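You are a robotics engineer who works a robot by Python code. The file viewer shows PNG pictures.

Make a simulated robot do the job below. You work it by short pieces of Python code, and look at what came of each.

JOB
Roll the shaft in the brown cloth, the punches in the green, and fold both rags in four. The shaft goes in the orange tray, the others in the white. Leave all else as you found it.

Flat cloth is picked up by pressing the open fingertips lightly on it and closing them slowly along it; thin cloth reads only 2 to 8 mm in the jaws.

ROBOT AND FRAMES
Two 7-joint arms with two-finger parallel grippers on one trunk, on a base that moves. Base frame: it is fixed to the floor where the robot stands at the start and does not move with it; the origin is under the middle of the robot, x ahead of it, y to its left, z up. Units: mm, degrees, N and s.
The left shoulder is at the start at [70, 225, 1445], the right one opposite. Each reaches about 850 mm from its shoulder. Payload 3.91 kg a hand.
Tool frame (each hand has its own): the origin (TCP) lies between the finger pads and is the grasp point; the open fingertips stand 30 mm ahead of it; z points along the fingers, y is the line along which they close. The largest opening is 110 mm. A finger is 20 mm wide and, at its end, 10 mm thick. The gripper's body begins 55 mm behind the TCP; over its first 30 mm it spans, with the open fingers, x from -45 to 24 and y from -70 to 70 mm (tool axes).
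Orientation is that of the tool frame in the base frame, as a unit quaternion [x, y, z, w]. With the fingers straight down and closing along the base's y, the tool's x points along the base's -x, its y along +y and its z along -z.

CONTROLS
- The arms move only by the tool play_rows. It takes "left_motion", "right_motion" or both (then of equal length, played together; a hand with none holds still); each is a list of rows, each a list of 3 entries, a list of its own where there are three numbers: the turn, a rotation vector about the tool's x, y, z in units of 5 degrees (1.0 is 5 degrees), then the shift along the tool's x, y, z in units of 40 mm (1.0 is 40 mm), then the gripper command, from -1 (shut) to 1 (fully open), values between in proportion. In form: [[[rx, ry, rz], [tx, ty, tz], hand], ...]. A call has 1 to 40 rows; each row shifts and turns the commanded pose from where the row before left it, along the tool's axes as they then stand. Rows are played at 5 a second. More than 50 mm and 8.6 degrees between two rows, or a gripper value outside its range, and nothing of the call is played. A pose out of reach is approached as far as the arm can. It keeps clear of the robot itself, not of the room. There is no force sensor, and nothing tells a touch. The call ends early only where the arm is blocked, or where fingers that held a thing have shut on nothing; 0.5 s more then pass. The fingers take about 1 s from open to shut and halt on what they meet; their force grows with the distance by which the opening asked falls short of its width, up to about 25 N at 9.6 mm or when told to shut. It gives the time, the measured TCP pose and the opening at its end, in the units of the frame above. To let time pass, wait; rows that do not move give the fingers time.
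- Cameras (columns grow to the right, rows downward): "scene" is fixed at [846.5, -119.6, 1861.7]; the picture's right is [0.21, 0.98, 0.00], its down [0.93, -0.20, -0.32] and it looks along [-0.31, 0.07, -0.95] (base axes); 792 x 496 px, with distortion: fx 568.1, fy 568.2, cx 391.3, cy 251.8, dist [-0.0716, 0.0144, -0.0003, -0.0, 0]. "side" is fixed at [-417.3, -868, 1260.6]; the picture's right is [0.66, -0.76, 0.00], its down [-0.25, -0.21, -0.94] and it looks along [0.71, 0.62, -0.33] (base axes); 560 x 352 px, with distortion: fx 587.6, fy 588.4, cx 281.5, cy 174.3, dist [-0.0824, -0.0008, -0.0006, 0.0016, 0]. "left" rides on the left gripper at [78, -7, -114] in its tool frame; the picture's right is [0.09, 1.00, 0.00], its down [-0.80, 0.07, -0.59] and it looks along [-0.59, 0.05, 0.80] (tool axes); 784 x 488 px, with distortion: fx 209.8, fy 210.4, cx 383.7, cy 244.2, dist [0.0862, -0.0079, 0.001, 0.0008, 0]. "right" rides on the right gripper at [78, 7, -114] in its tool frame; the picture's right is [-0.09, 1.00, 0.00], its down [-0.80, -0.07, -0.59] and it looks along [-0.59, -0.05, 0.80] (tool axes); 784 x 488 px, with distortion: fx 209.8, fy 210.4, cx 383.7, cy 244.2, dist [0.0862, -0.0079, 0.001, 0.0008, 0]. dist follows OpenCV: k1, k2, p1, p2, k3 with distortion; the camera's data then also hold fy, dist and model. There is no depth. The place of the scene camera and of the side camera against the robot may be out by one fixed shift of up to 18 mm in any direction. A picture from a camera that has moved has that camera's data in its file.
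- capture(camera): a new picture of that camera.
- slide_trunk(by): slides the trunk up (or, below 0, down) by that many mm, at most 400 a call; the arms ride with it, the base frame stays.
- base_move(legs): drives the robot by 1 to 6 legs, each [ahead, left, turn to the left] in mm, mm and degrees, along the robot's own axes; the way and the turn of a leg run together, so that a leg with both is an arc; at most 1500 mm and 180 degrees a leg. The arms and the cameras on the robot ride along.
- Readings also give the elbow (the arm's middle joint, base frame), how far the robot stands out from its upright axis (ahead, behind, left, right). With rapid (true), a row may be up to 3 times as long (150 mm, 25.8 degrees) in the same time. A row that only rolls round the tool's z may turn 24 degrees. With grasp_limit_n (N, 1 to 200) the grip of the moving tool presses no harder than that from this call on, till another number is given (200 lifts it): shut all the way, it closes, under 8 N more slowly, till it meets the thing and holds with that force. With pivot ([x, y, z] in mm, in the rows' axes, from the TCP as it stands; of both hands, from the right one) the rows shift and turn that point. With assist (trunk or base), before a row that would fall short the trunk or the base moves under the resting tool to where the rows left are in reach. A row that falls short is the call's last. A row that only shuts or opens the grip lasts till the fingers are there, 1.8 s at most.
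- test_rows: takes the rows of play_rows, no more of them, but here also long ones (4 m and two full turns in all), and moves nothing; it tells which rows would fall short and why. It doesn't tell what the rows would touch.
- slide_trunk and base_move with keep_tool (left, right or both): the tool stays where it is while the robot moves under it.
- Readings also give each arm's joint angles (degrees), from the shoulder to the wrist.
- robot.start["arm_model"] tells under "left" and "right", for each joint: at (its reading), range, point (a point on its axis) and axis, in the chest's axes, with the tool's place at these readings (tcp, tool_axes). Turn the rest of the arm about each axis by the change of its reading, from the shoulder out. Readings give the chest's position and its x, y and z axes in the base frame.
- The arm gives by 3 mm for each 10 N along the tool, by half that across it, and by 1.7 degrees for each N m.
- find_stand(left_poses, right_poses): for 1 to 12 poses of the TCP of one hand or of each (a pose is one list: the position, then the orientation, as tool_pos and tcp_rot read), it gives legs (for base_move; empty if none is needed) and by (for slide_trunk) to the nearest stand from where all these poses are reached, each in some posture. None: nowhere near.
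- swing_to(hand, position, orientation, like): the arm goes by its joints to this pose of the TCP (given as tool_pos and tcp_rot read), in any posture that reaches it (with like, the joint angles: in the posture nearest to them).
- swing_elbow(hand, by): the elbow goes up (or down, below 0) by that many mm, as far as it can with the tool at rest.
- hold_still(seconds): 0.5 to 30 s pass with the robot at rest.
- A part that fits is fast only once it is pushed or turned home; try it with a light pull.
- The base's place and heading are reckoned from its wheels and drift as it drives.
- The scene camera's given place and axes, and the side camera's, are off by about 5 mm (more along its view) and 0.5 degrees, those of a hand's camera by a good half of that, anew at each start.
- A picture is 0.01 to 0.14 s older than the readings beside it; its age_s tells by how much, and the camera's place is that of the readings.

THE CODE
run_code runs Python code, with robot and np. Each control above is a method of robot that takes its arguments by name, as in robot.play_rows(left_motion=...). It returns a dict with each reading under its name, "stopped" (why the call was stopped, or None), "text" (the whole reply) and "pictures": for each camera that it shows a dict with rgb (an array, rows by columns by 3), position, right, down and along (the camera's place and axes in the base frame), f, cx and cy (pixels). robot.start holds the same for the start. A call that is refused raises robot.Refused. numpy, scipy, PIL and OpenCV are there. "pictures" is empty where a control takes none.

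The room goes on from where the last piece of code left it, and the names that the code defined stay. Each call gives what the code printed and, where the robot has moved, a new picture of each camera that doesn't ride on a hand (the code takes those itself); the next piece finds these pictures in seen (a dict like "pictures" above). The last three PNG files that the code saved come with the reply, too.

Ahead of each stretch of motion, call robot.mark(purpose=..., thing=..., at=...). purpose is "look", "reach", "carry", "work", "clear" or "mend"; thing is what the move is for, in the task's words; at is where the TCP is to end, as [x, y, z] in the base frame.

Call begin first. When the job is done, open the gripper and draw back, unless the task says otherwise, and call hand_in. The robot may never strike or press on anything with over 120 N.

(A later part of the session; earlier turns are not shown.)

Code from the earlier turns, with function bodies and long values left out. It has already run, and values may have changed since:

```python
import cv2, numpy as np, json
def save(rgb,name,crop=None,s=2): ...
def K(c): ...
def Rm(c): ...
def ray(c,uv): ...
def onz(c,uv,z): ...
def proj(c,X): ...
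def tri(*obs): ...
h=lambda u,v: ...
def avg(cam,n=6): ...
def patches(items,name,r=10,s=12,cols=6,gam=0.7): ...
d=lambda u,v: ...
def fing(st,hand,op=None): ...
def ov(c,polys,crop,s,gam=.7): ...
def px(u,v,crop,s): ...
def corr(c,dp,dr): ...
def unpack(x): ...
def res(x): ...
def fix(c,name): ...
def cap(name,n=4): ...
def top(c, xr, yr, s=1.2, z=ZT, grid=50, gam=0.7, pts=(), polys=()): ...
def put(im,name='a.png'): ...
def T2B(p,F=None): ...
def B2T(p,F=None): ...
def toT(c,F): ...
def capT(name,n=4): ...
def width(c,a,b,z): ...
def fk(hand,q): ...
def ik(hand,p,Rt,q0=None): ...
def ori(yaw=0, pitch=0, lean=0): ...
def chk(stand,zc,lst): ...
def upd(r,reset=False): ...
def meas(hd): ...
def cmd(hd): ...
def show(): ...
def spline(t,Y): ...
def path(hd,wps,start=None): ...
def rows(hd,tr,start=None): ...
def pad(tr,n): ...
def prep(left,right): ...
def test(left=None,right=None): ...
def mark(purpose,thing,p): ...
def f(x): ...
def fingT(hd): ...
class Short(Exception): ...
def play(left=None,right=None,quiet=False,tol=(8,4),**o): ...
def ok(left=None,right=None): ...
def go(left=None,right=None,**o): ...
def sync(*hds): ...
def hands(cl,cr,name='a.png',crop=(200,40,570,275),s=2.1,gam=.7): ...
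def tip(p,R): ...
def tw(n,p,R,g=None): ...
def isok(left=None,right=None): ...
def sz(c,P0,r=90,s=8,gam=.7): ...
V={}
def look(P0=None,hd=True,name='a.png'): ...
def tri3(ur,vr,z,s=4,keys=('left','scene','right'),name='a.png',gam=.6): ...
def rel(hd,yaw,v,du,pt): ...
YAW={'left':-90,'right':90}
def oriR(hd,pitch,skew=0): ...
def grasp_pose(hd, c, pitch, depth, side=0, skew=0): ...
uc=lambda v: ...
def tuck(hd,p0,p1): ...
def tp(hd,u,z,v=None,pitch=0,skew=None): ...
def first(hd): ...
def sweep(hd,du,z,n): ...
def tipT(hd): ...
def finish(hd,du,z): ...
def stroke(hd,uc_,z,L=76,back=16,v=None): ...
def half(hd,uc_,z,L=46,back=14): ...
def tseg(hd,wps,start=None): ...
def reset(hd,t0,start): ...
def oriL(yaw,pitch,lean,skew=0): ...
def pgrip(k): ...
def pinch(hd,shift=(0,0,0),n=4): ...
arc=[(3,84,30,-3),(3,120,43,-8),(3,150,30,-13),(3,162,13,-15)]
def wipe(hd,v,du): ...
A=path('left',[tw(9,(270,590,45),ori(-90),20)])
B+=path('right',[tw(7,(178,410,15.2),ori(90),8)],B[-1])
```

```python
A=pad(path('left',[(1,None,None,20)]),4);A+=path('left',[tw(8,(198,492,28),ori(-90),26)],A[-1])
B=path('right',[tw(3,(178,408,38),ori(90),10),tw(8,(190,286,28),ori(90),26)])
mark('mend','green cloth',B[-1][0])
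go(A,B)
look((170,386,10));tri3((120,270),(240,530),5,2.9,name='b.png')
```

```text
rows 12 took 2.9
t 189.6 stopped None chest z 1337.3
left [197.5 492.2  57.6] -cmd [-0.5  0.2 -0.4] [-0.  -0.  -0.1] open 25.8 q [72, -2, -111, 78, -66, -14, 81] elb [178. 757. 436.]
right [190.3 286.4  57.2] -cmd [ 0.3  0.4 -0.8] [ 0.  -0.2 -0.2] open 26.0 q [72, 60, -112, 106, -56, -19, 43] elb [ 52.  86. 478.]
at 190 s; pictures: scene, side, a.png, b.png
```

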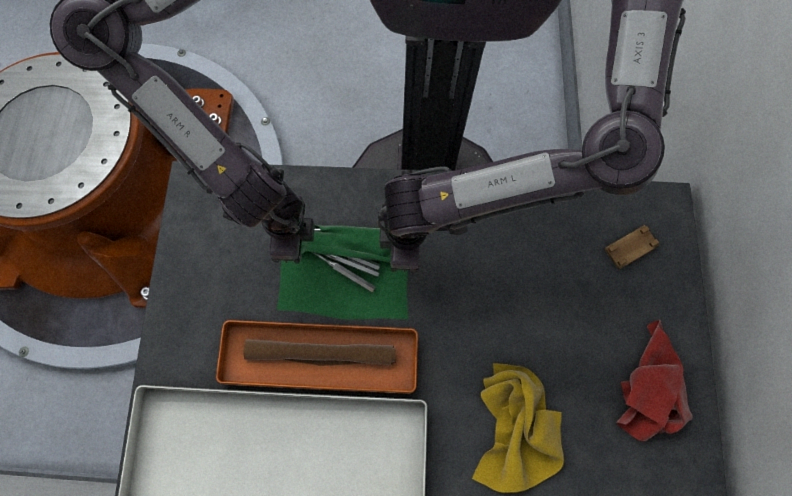

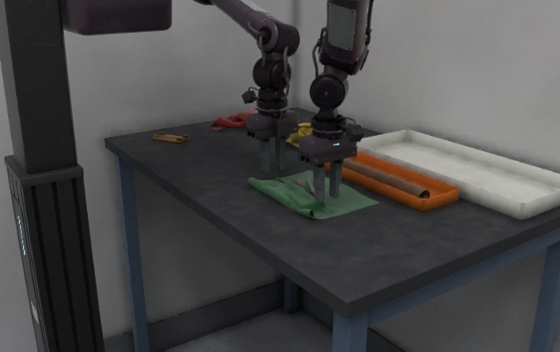

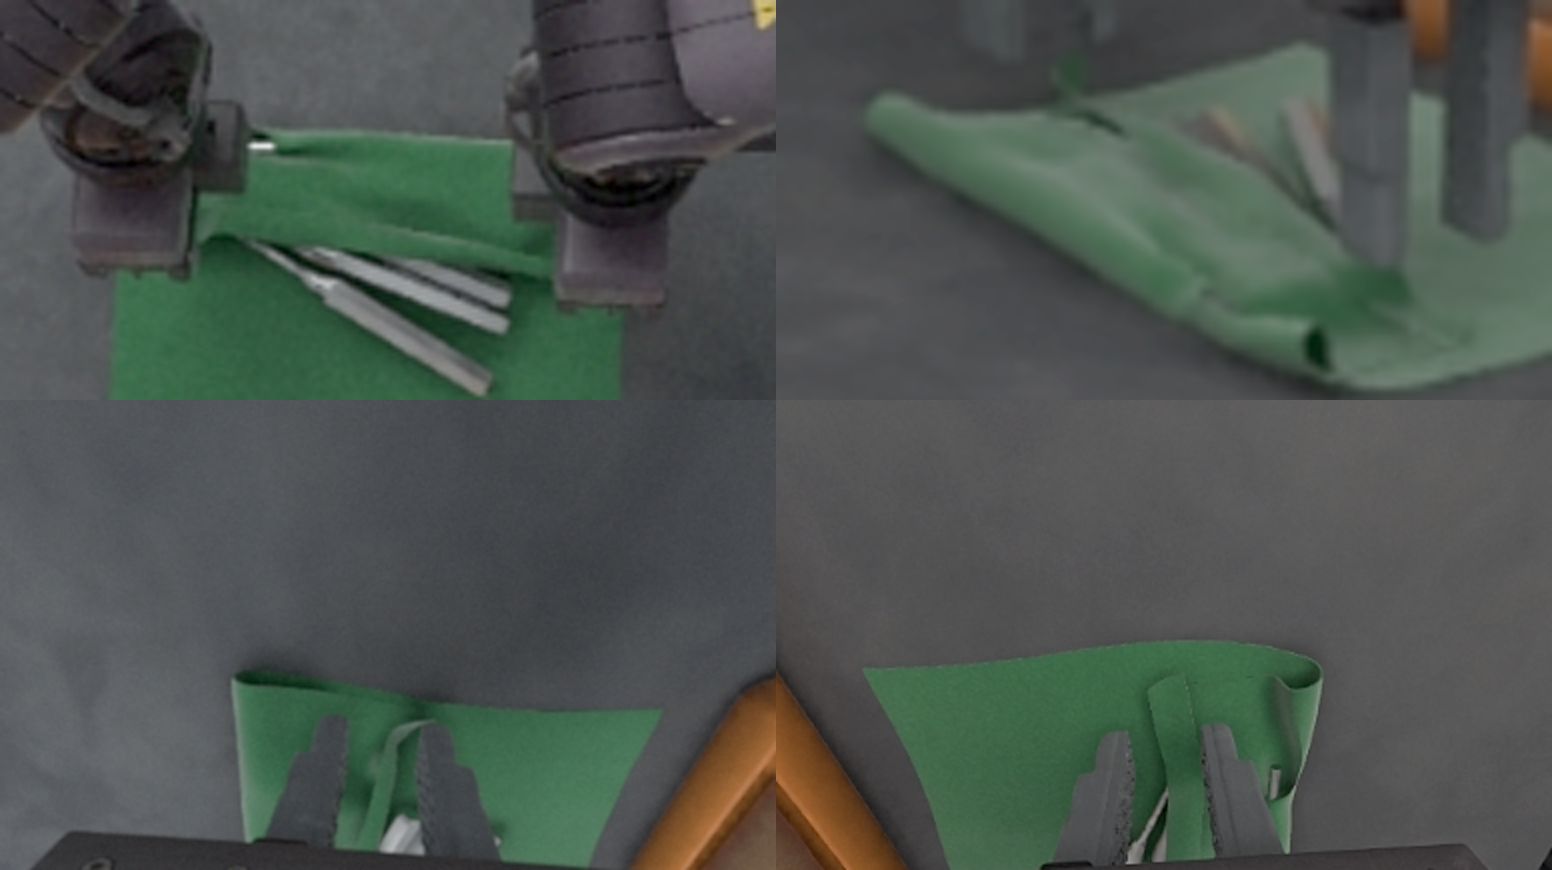

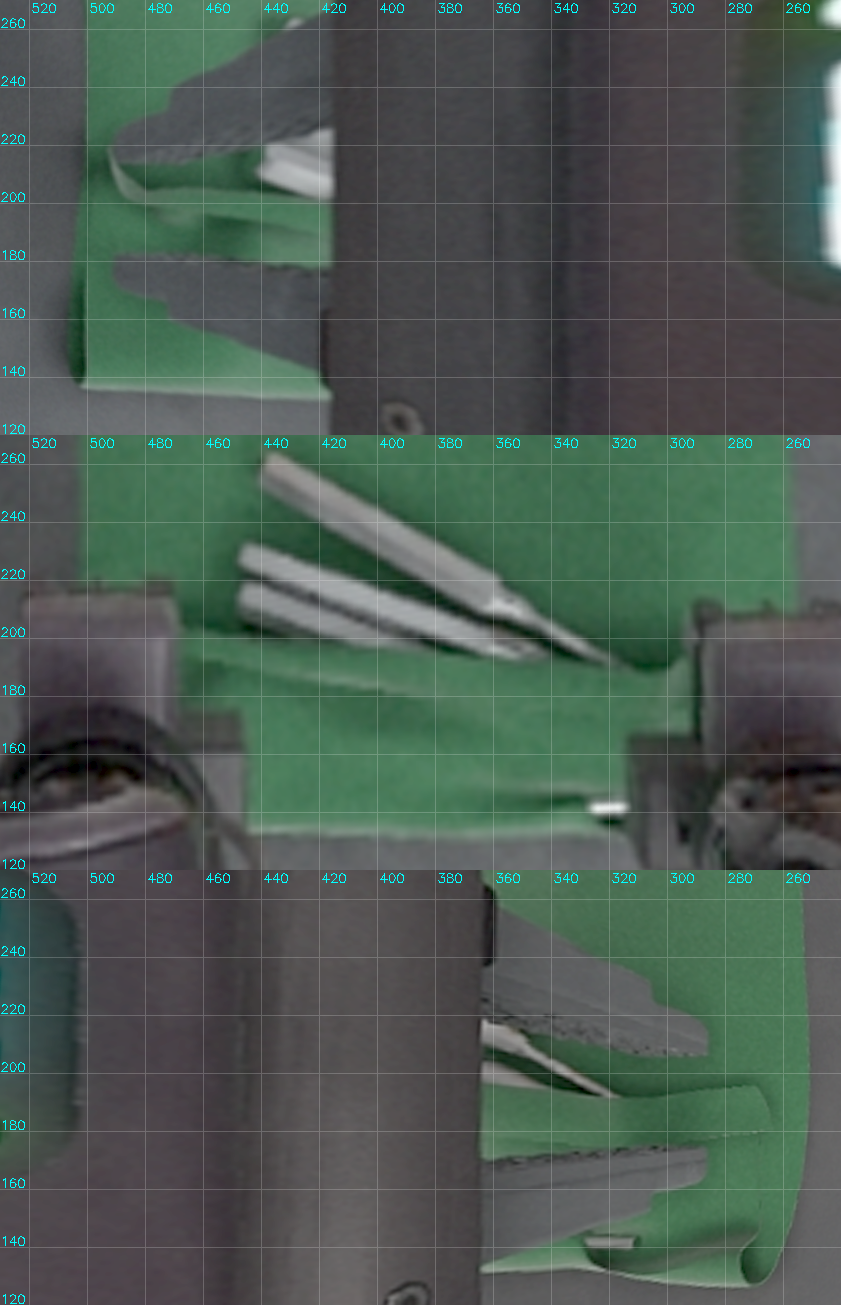

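```python
sync()
A=path('left',[tw(4,(200,484,3.4),ori(-90),28)]);B=path('right',[tw(4,(187,281,3.2),ori(90),30)])
def closing(t,n=4,shift=(0,0,0)):
    p,R,g0=t[-1]
    return [(p+np.array(shift,float)*i/(n+1),R,g0*max(0,1-i/n)) for i in range(1,n+2)]
A+=closing(A,4,(-4,0,0));B+=closing(B,4,(-4,0,0))
mark('mend','green cloth',A[-1][0])
go(A,B)
A=path('left',[tw(3,(184,484,28),ori(-90),0),tw(3,(160,484,52),ori(-90,3),0)]);B=path('right',[tw(3,(174,282,26),ori(90),0),tw(3,(154,284,48),ori(90,3),0)])
go(A,B)
look((170,386,10))
```

```text
rows 9 took 4.2
t 193.8 stopped None chest z 1336.7
left [196.1 483.9  34.2] -cmd [ 0.1 -0.1  0.8] [ 0.1 -0.1  0.1] open 1.8 q [70, -5, -114, 73, -64, -14, 79] elb [172. 741. 426.]
right [182.8 280.9  33.3] -cmd [-0.2 -0.1  0.1] [ 0.  -0.2  0.2] open 2.1 q [69, 59, -113, 104, -51, -20, 40] elb [ 50.  87. 468.]
rows 6 took 1.6
t 195.4 stopped None chest z 1337.6
left [159.2 484.1  82.6] -cmd [0.8 0.1 0.6] [-0.2  0.5  0.1] open 1.8 q [73, -2, -110, 88, -70, -19, 91] elb [179. 755. 443.]
right [153.1 283.3  77.8] -cmd [ 0.7 -0.7 -0.2] [0.2 0.1 0.2] open 2.1 q [73, 68, -114, 117, -54, -25, 43] elb [ 17.  65. 491.]
at 196 s; pictures: scene, side, a.png
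```

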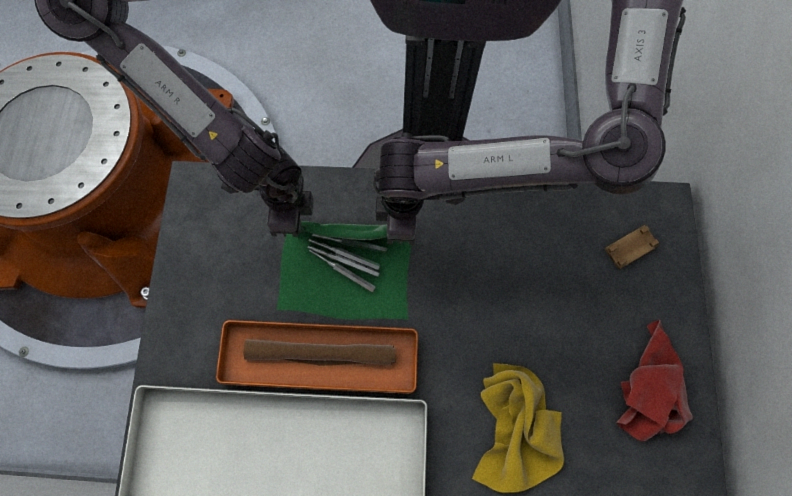

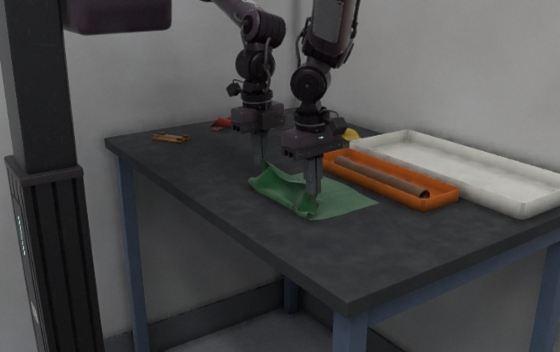

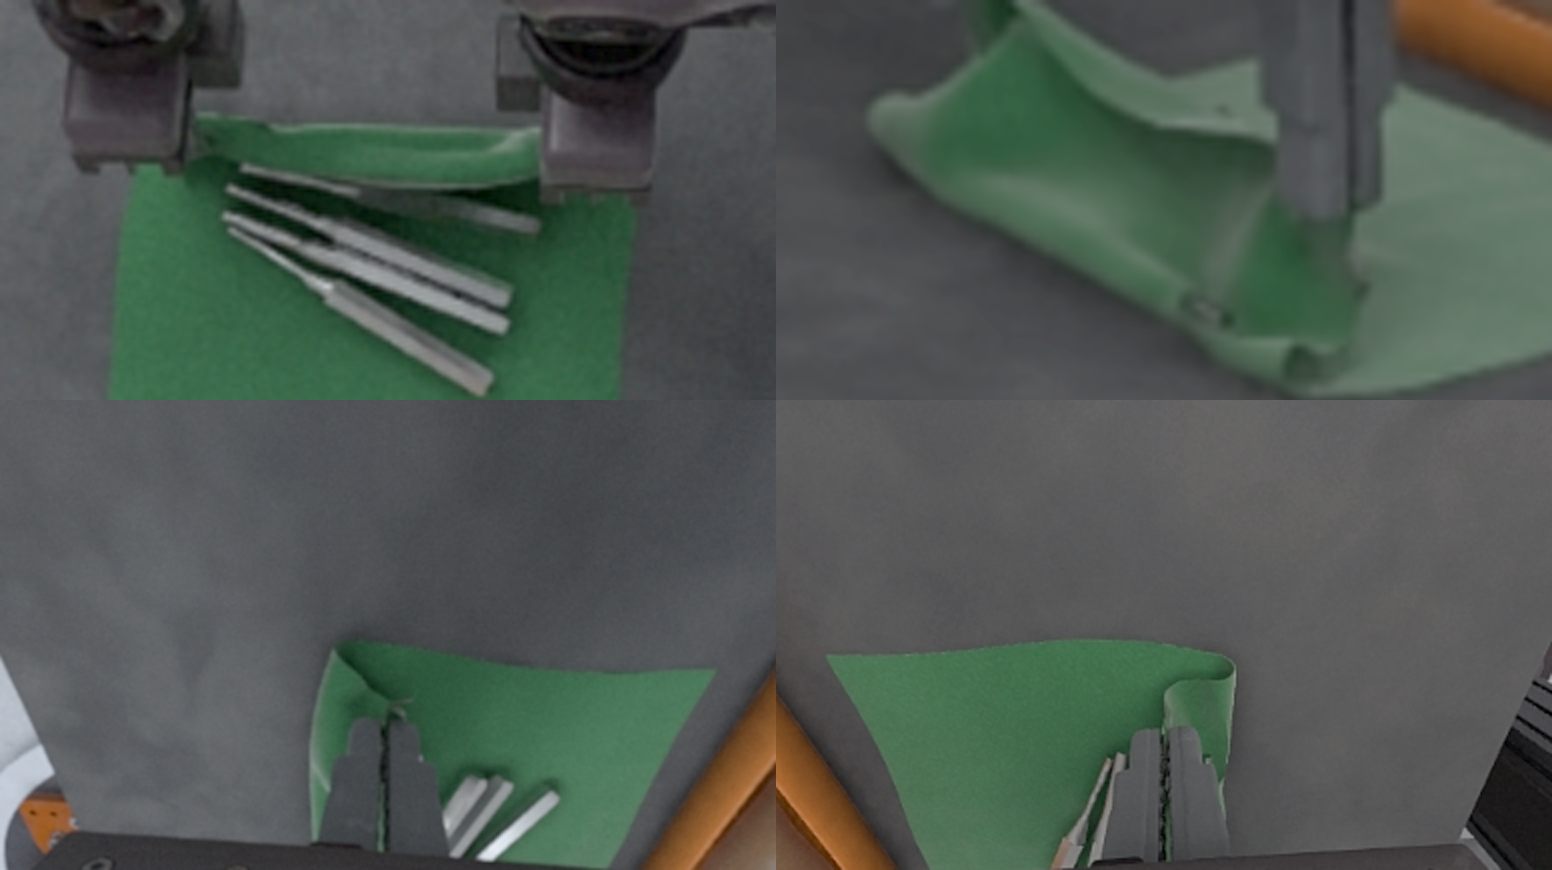

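```python
arc=[(2,130,62,6),(3,95,48,10),(3,66,14,10),(2,60,5,8)]
A=path('left',[tw(n,(u+2,488,z),ori(-90,pt),0) for n,u,z,pt in arc])
B=path('right',[tw(n,(u-2,284,z),ori(90,pt),0) for n,u,z,pt in arc])
mark('mend','green cloth',A[-1][0])
go(A,B)
look((130,386,10));tri3((20,270),(240,530),5,2.9,name='b.png',keys=('scene',))
```

```text
rows 10 took 3.5
t 198.9 stopped None chest z 1336.9
left [ 57.8 488.3  36. ] -cmd [-0.   0.3  1.3] [-0.3  0.4 -0.2] open 1.8 q [65, -8, -120, 95, -68, -35, 105] elb [158. 727. 402.]
right [ 53.9 283.1  34.8] -cmd [ 0.1 -0.9  0.1] [ 0.2 -0.1  0.1] open 2.1 q [59, 76, -123, 125, -24, -41, 24] elb [-36.  48. 482.]
at 199 s; pictures: scene, side, a.png, b.png
```

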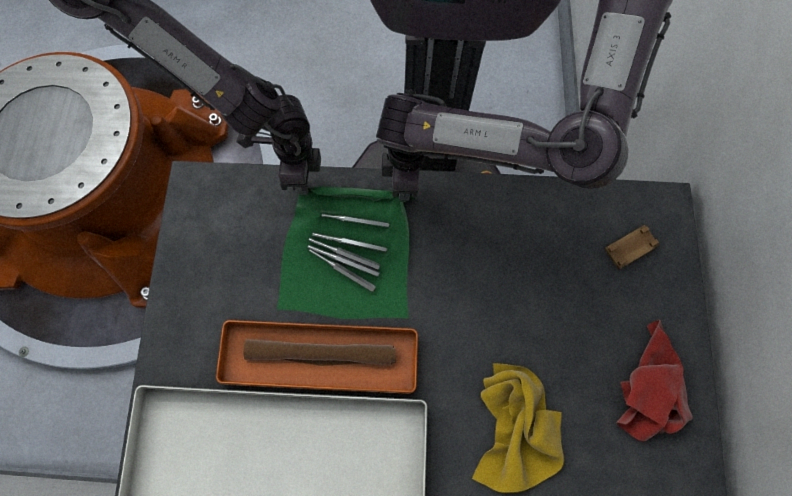

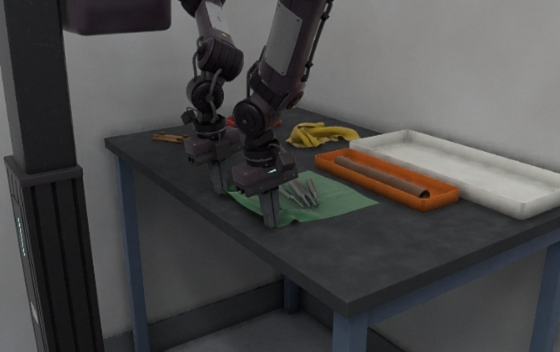

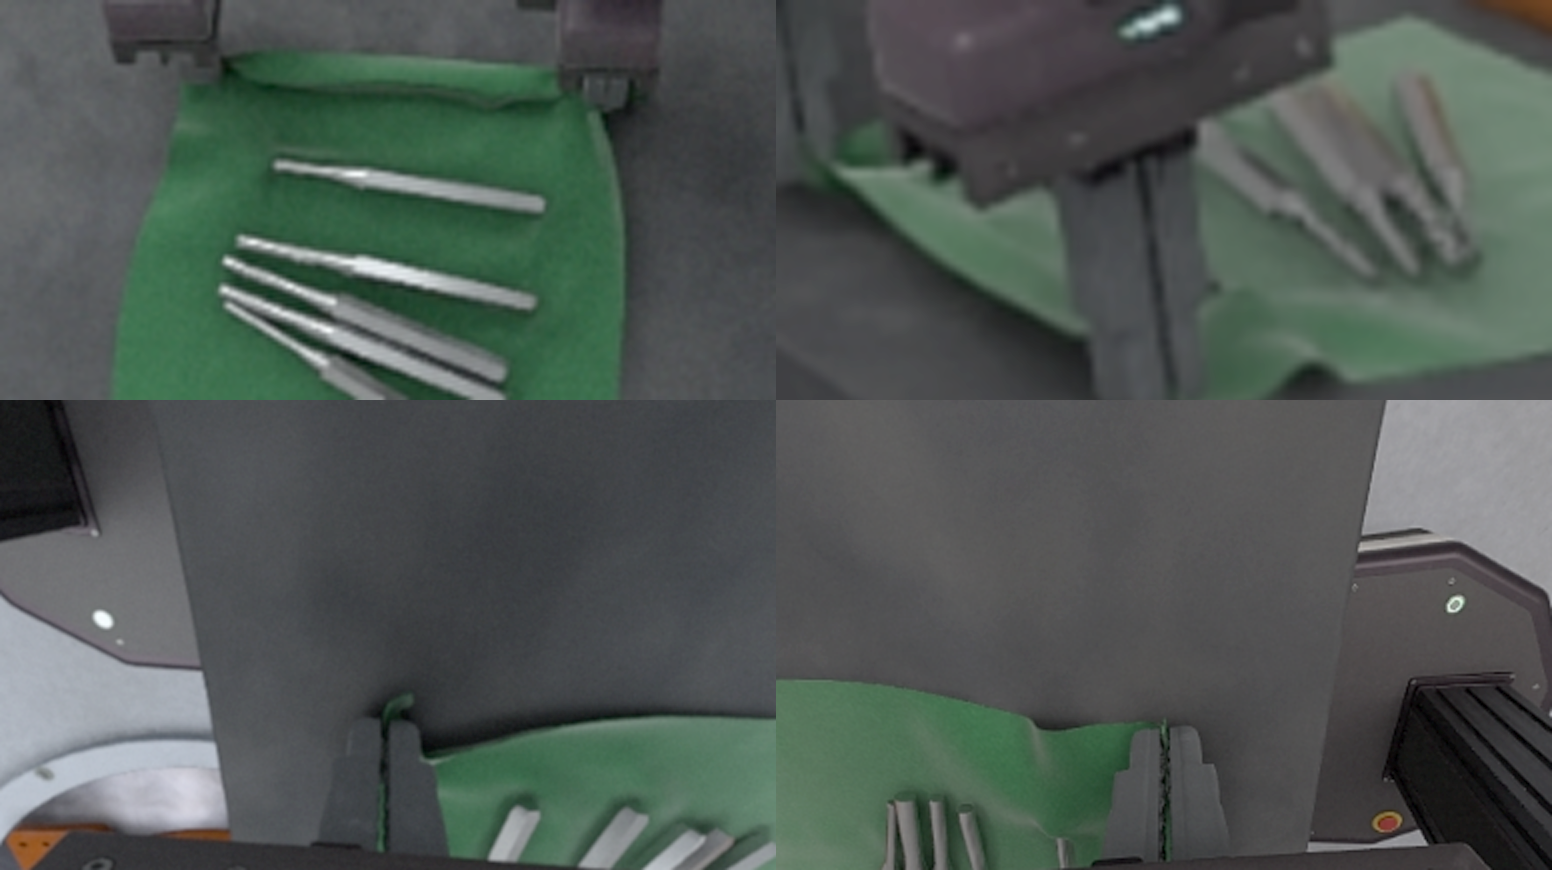

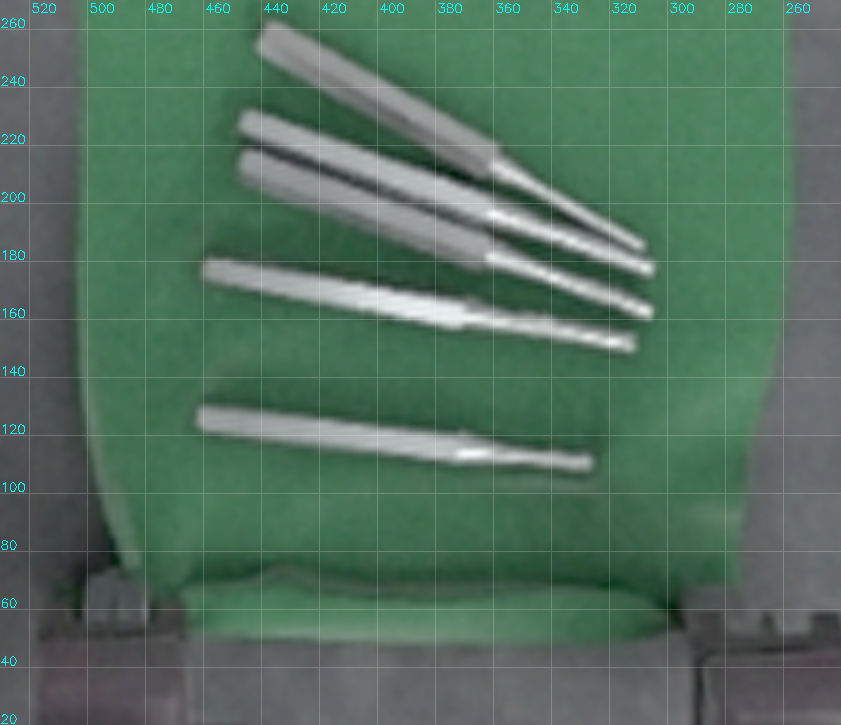

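```python
def unfl(hd,v,pt,du):
    y=YAW[hd]
    t=path(hd,[tw(6,(54+du,v,9),ori(y,pt),0)])
    t+=[(t[-1][0],t[-1][1],16.)]
    t+=path(hd,[tw(4,(30+du,v,13),ori(y,pt),16),tw(3,(22+du,v,36),ori(y,pt-12),20)],t[-1])
    return t
for pt in(40,32,24,16):
    A=unfl('left',497,pt,1)
    if isok(A): break
for pt2 in(40,32,24,16):
    B=unfl('right',273,pt2,-2)
    if isok(None,B): break
print(pt,pt2)
mark('mend','green cloth',A[-1][0])
go(A,B)
look((100,386,10));tri3((10,270),(240,530),3,2.9,name='b.png',keys=('scene',))
```

```text
16 40
rows 14 took 4.1
t 203.0 stopped None chest z 1336.7
left [ 21.1 497.   67.6] -cmd [0.2 0.  1.7] [-0.   0.2 -0.2] open 19.8 q [66, -8, -117, 103, -74, -32, 113] elb [162. 727. 411.]
right [  5.3 271.8  62.2] -cmd [-0.6 -1.2 -0.3] [-0.1 -0.2  0.2] open 18.4 q [20, 82, -118, 130, 48, -38, -30] elb [-93.  42. 478.]
at 203 s; pictures: scene, side, a.png, b.png
```

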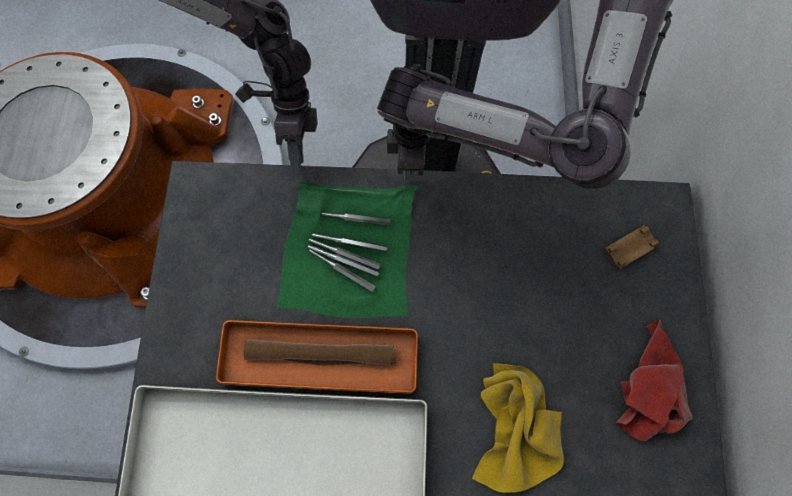

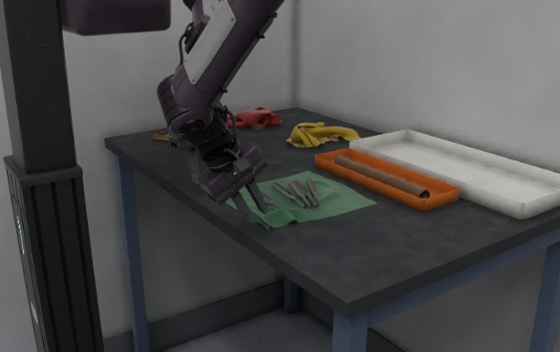

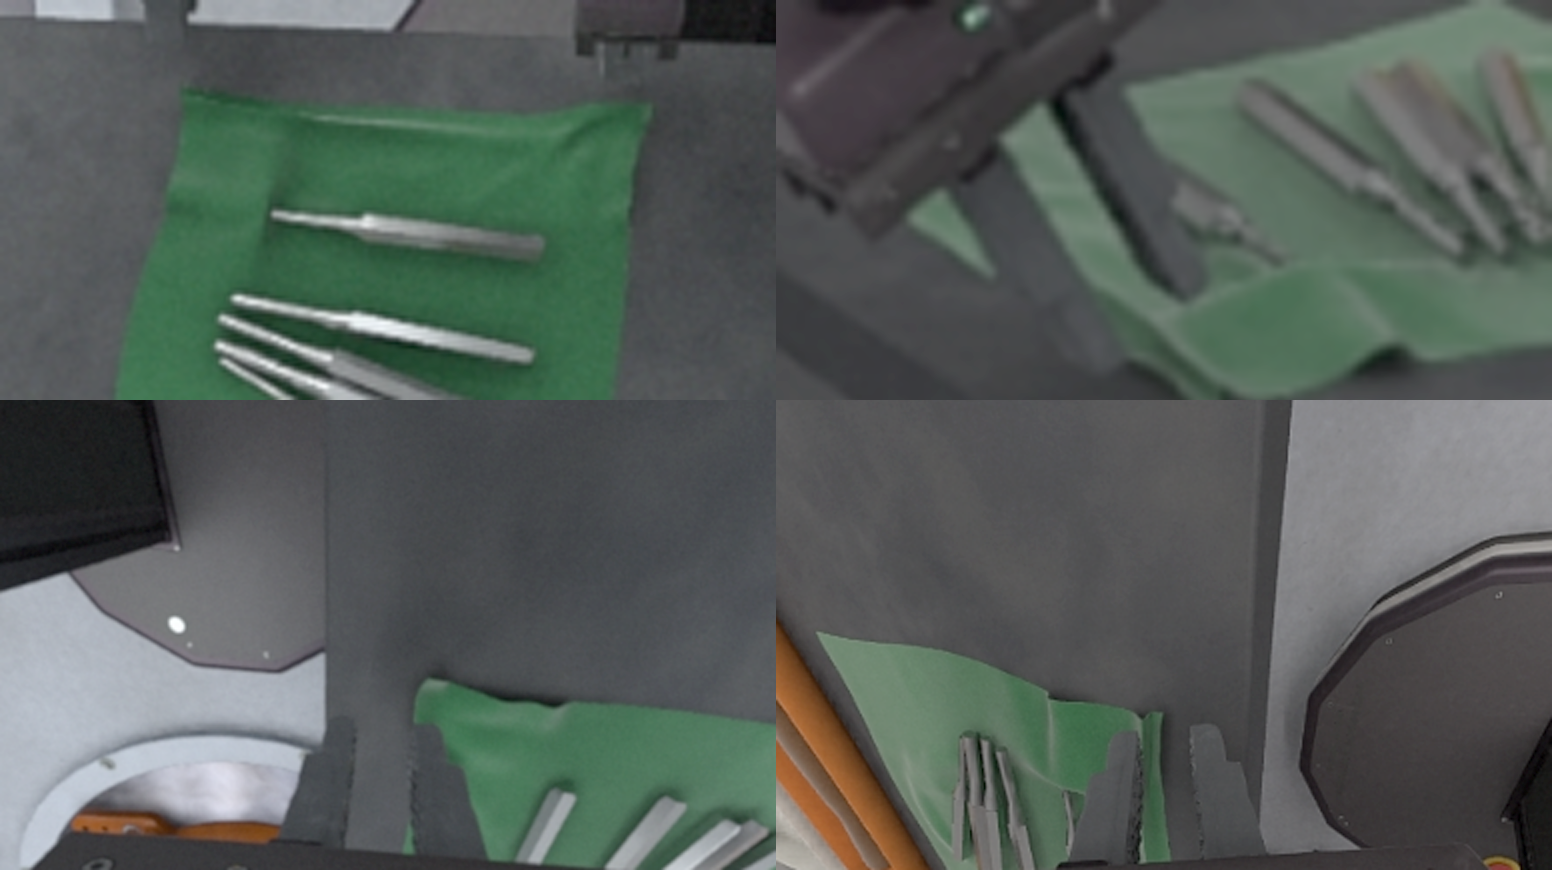

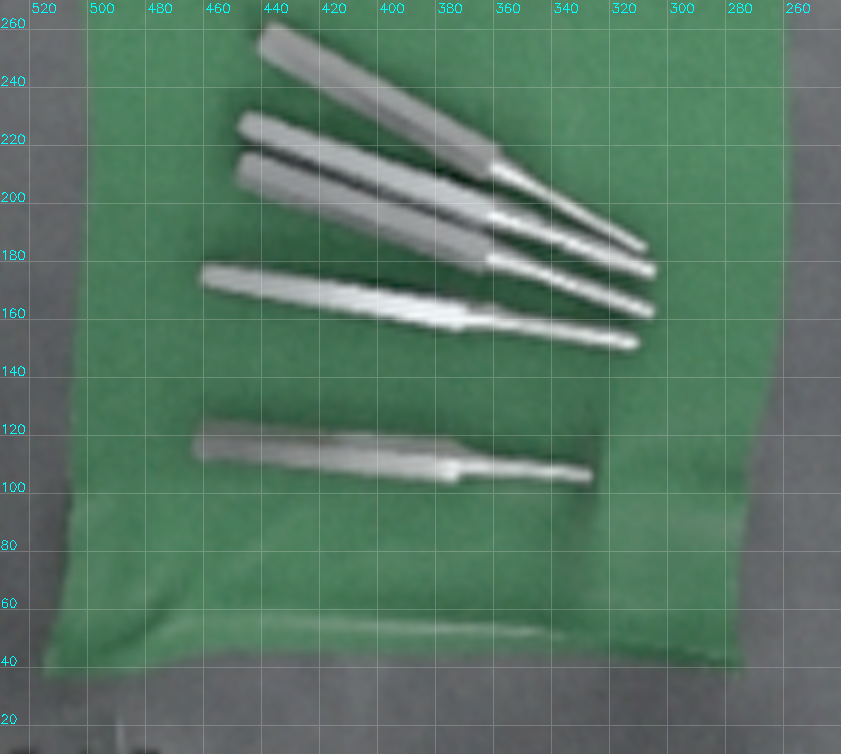

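```python
show()
V_=look([150,385,3])
```

```text
t 203.0 stopped None chest z 1336.7
left [ 21.1 497.   67.6] -cmd [0.2 0.  1.7] [-0.   0.2 -0.2] open 19.8 q [66, -8, -117, 103, -74, -32, 113] elb [162. 727. 411.]
right [  5.3 271.8  62.2] -cmd [-0.6 -1.2 -0.3] [-0.1 -0.2  0.2] open 18.4 q [20, 82, -118, 130, 48, -38, -30] elb [-93.  42. 478.]
at 203 s; pictures: a.png
```

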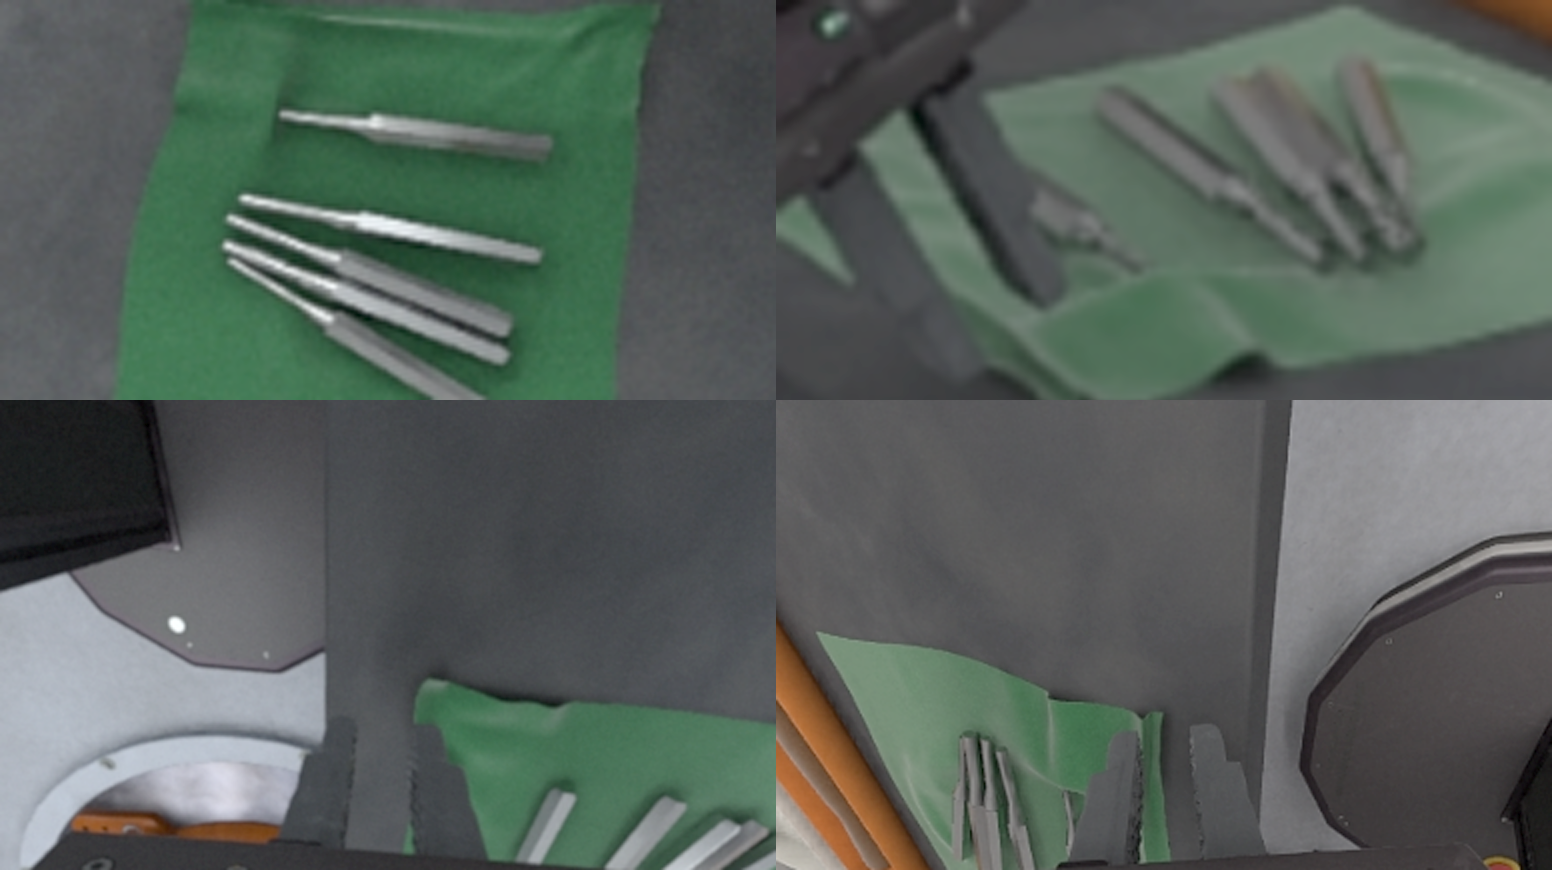

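```python
im=top(V['scene'],(0,400),(200,580),s=3,z=3,grid=50)
put(im,'b.png')
im=top(V['scene'],(-20,720),(-20,1120),s=1.3,z=0,grid=100)
put(im,'c.png')
```

```text
at 203 s; pictures: b.png, c.png
```

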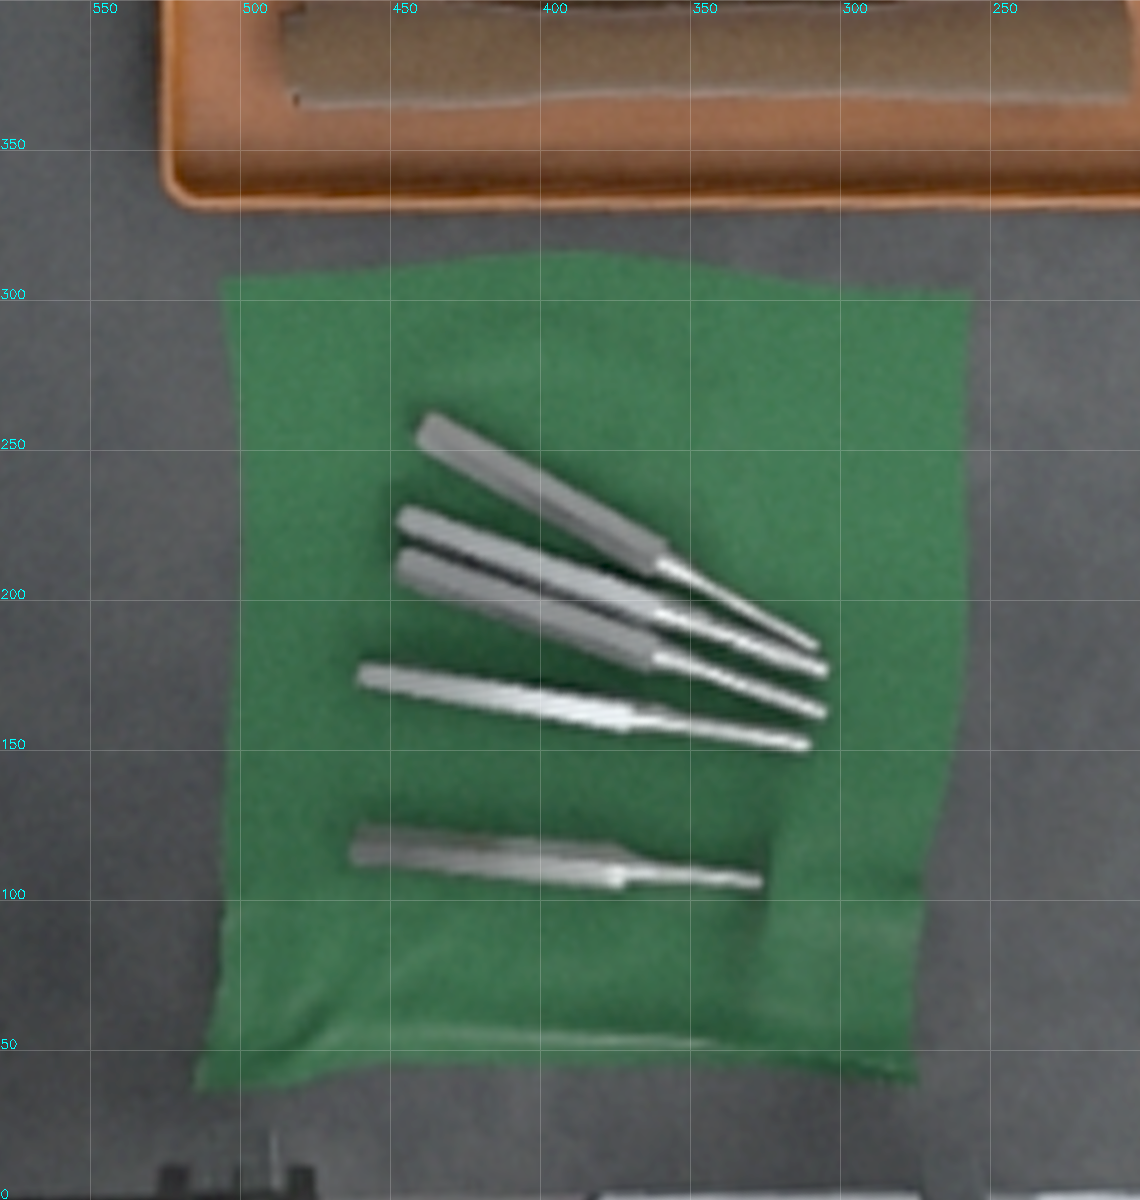

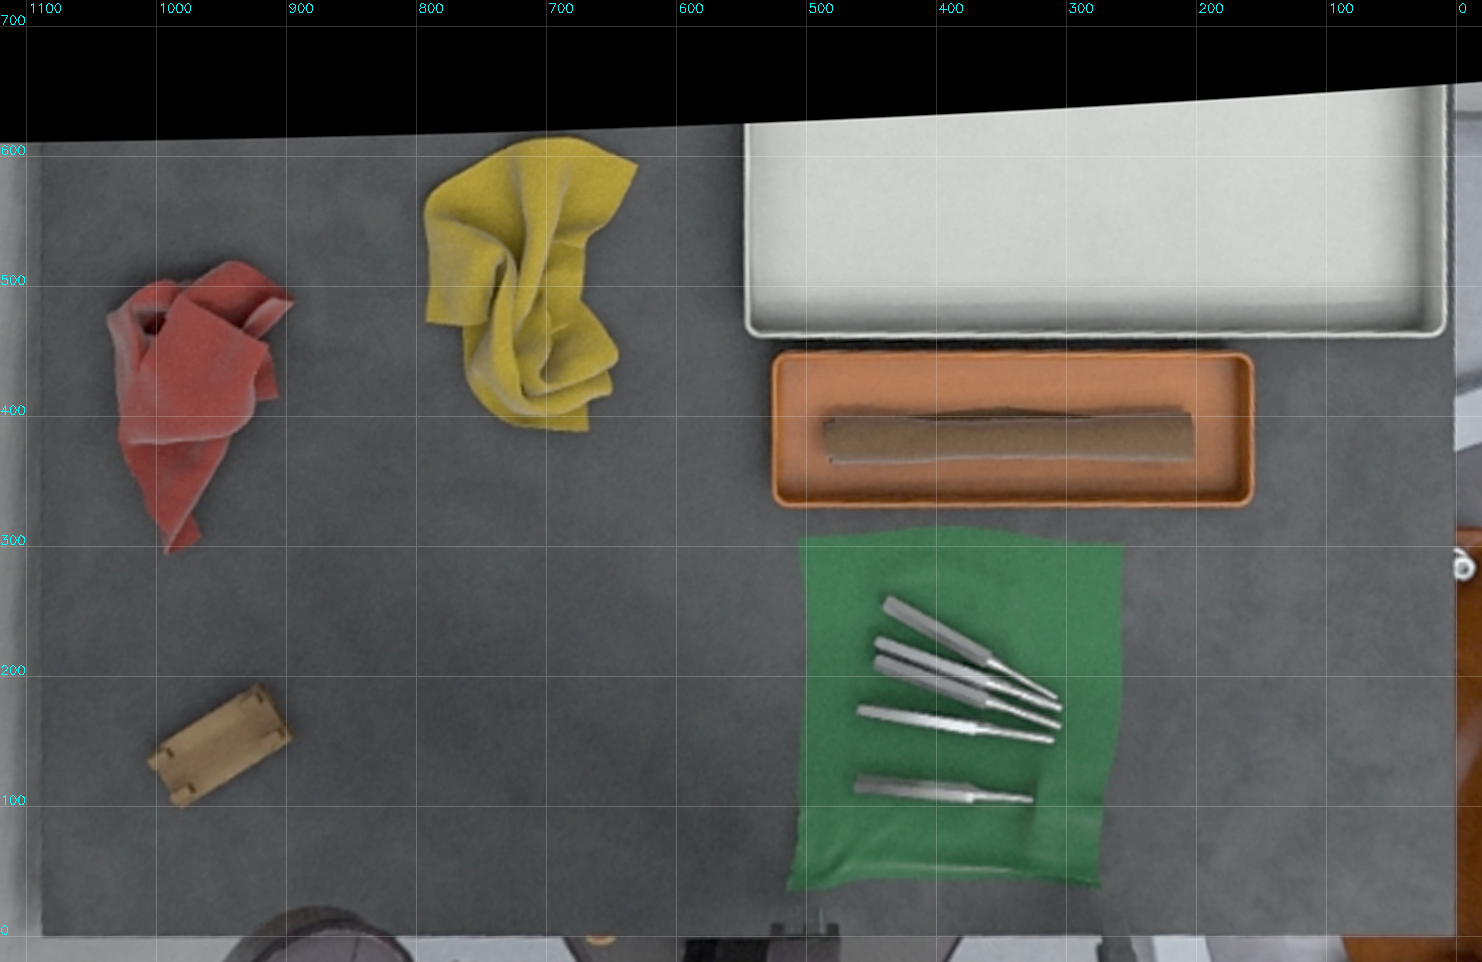

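```python
im=top(V['scene'],(80,290),(280,490),s=5,z=9,grid=20)
im2=top(V['left'],(80,290),(280,490),s=5,z=9,grid=20)
put(np.hstack([im,im2]),'a.png')
# reach tests
RL=oriL(-90,0,-12,-5)
RR=oriL(90,0,28,-21)
RR0=oriL(90,0,28,0)
for nm,(l,r) in {
 'Lpair':(path('left',[tw(6,[140,440,40],RL,76),tw(4,[145,432,5.5],RL,76),tw(4,[124,432,5.5],RL,20),tw(4,[127,462,9],RL,0),tw(6,[150,560,70],oriL(-90,0,-12),0)]),None),
 'Rthree':(None,path('right',[tw(12,[205,375,45],RR,70),tw(4,[208,378,7],RR,70),tw(8,[152,384,10],RR0,0)])),
 'both':(path('left',[tw(8,[150,500,60],oriL(-90,0,-12),0),tw(10,[152,435,19],oriL(-90,0,-12),0)]),path('right',[tw(12,[152,384,30],RR0,70),tw(6,[152,384,7],RR0,0)])),
}.items():
    try: print(nm,isok(l,r))
    except Exception as e: print(nm,'ERR',e)
```

```text
Lpair True
Rthree True
both True
at 203 s; pictures: scene, side
```

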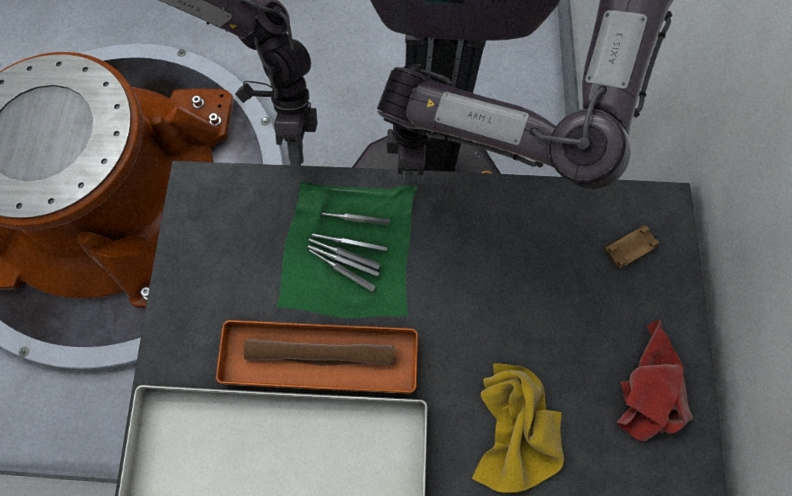

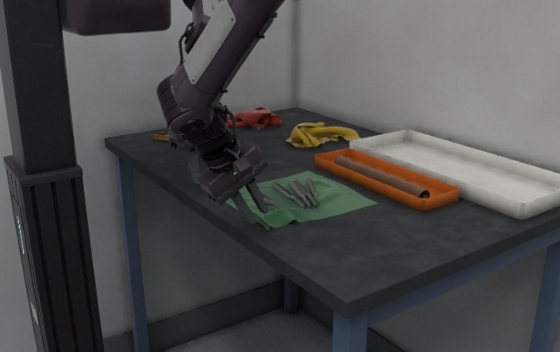

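View /tmp/a.png

```text
The path /tmp/a.png does not exist. Please provide a valid path.
```

```python
im=top(V['scene'],(80,290),(280,490),s=4,z=9,grid=20)
im2=top(V['left'],(80,290),(280,490),s=4,z=9,grid=20)
put(np.hstack([im,im2]),'b.png')
```

```text
at 203 s; pictures: b.png
```

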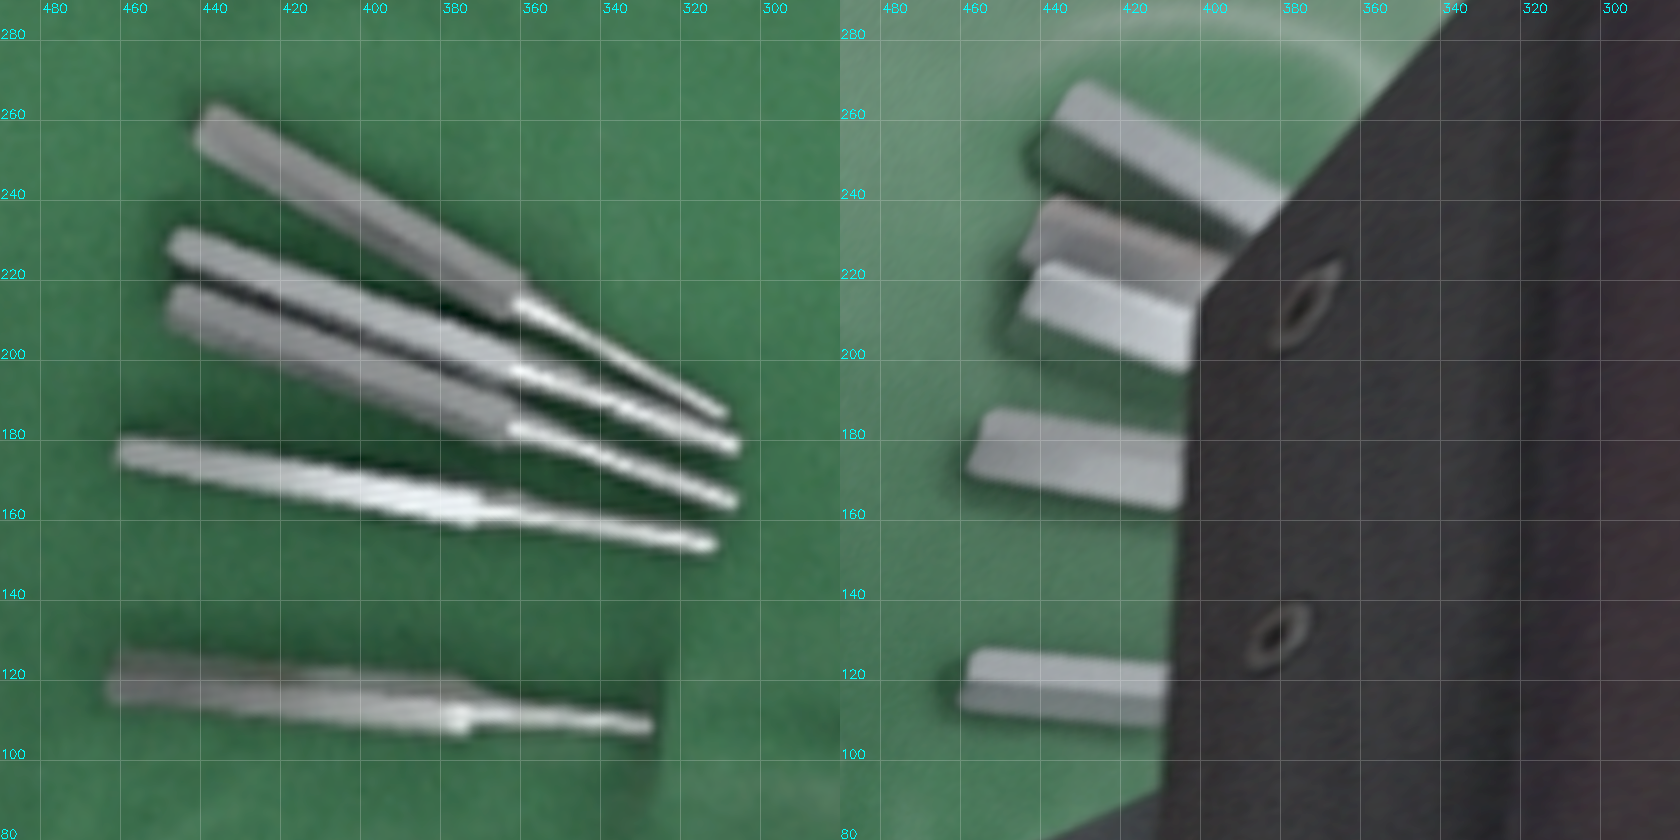

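```python
RL=oriL(-90,0,-12,-5)
ax=np.array([np.sin(np.radians(5)),np.cos(np.radians(5)),0]);nx=np.array([ax[1],-ax[0],0])
c0=np.array([145.3,430,5.3])
mark('reach','punches',tip(c0,RL))
t=path('left',[tw(5,[138,438,38],RL,76),tw(4,c0,RL,76)])
go(left=t,quiet=True)
c1=c0-nx*21.0
t=[(tip(c0-nx*21.0*min(1,i/7),RL)+np.array([0,0,0.0]),RL,76-48*i/7) for i in range(1,8)]
t+=[(tip(c1+ax*1.5,RL),RL,10),(tip(c1+ax*3+[0,0,0.5],RL),RL,0)]
mark('mend','punches',tip(c1+ax*32+[0,0,3],RL))
t+=path('left',[tw(2,c1+ax*8+[0,0,2.5],RL,0),tw(4,c1+ax*32+[0,0,3],RL,0)],start=t[-1])
go(left=t)
look([130,385,5])
```

```text
rows 15 took 3.2
t 208.5 stopped None chest z 1337.1
left [127.9 470.2  37.7] -cmd [0.2 0.3 0.1] [0.1 0.3 0.1] open 26.7 q [68, 3, -116, 90, -51, -19, 78] elb [172. 784. 420.]
right [  5.7 272.   62.1] -cmd [-0.2 -1.  -0.4] [-0.1 -0.4  0.3] open 18.4 q [20, 82, -118, 129, 49, -38, -30] elb [-93.  42. 478.]
at 211 s; pictures: scene, side, a.png
```

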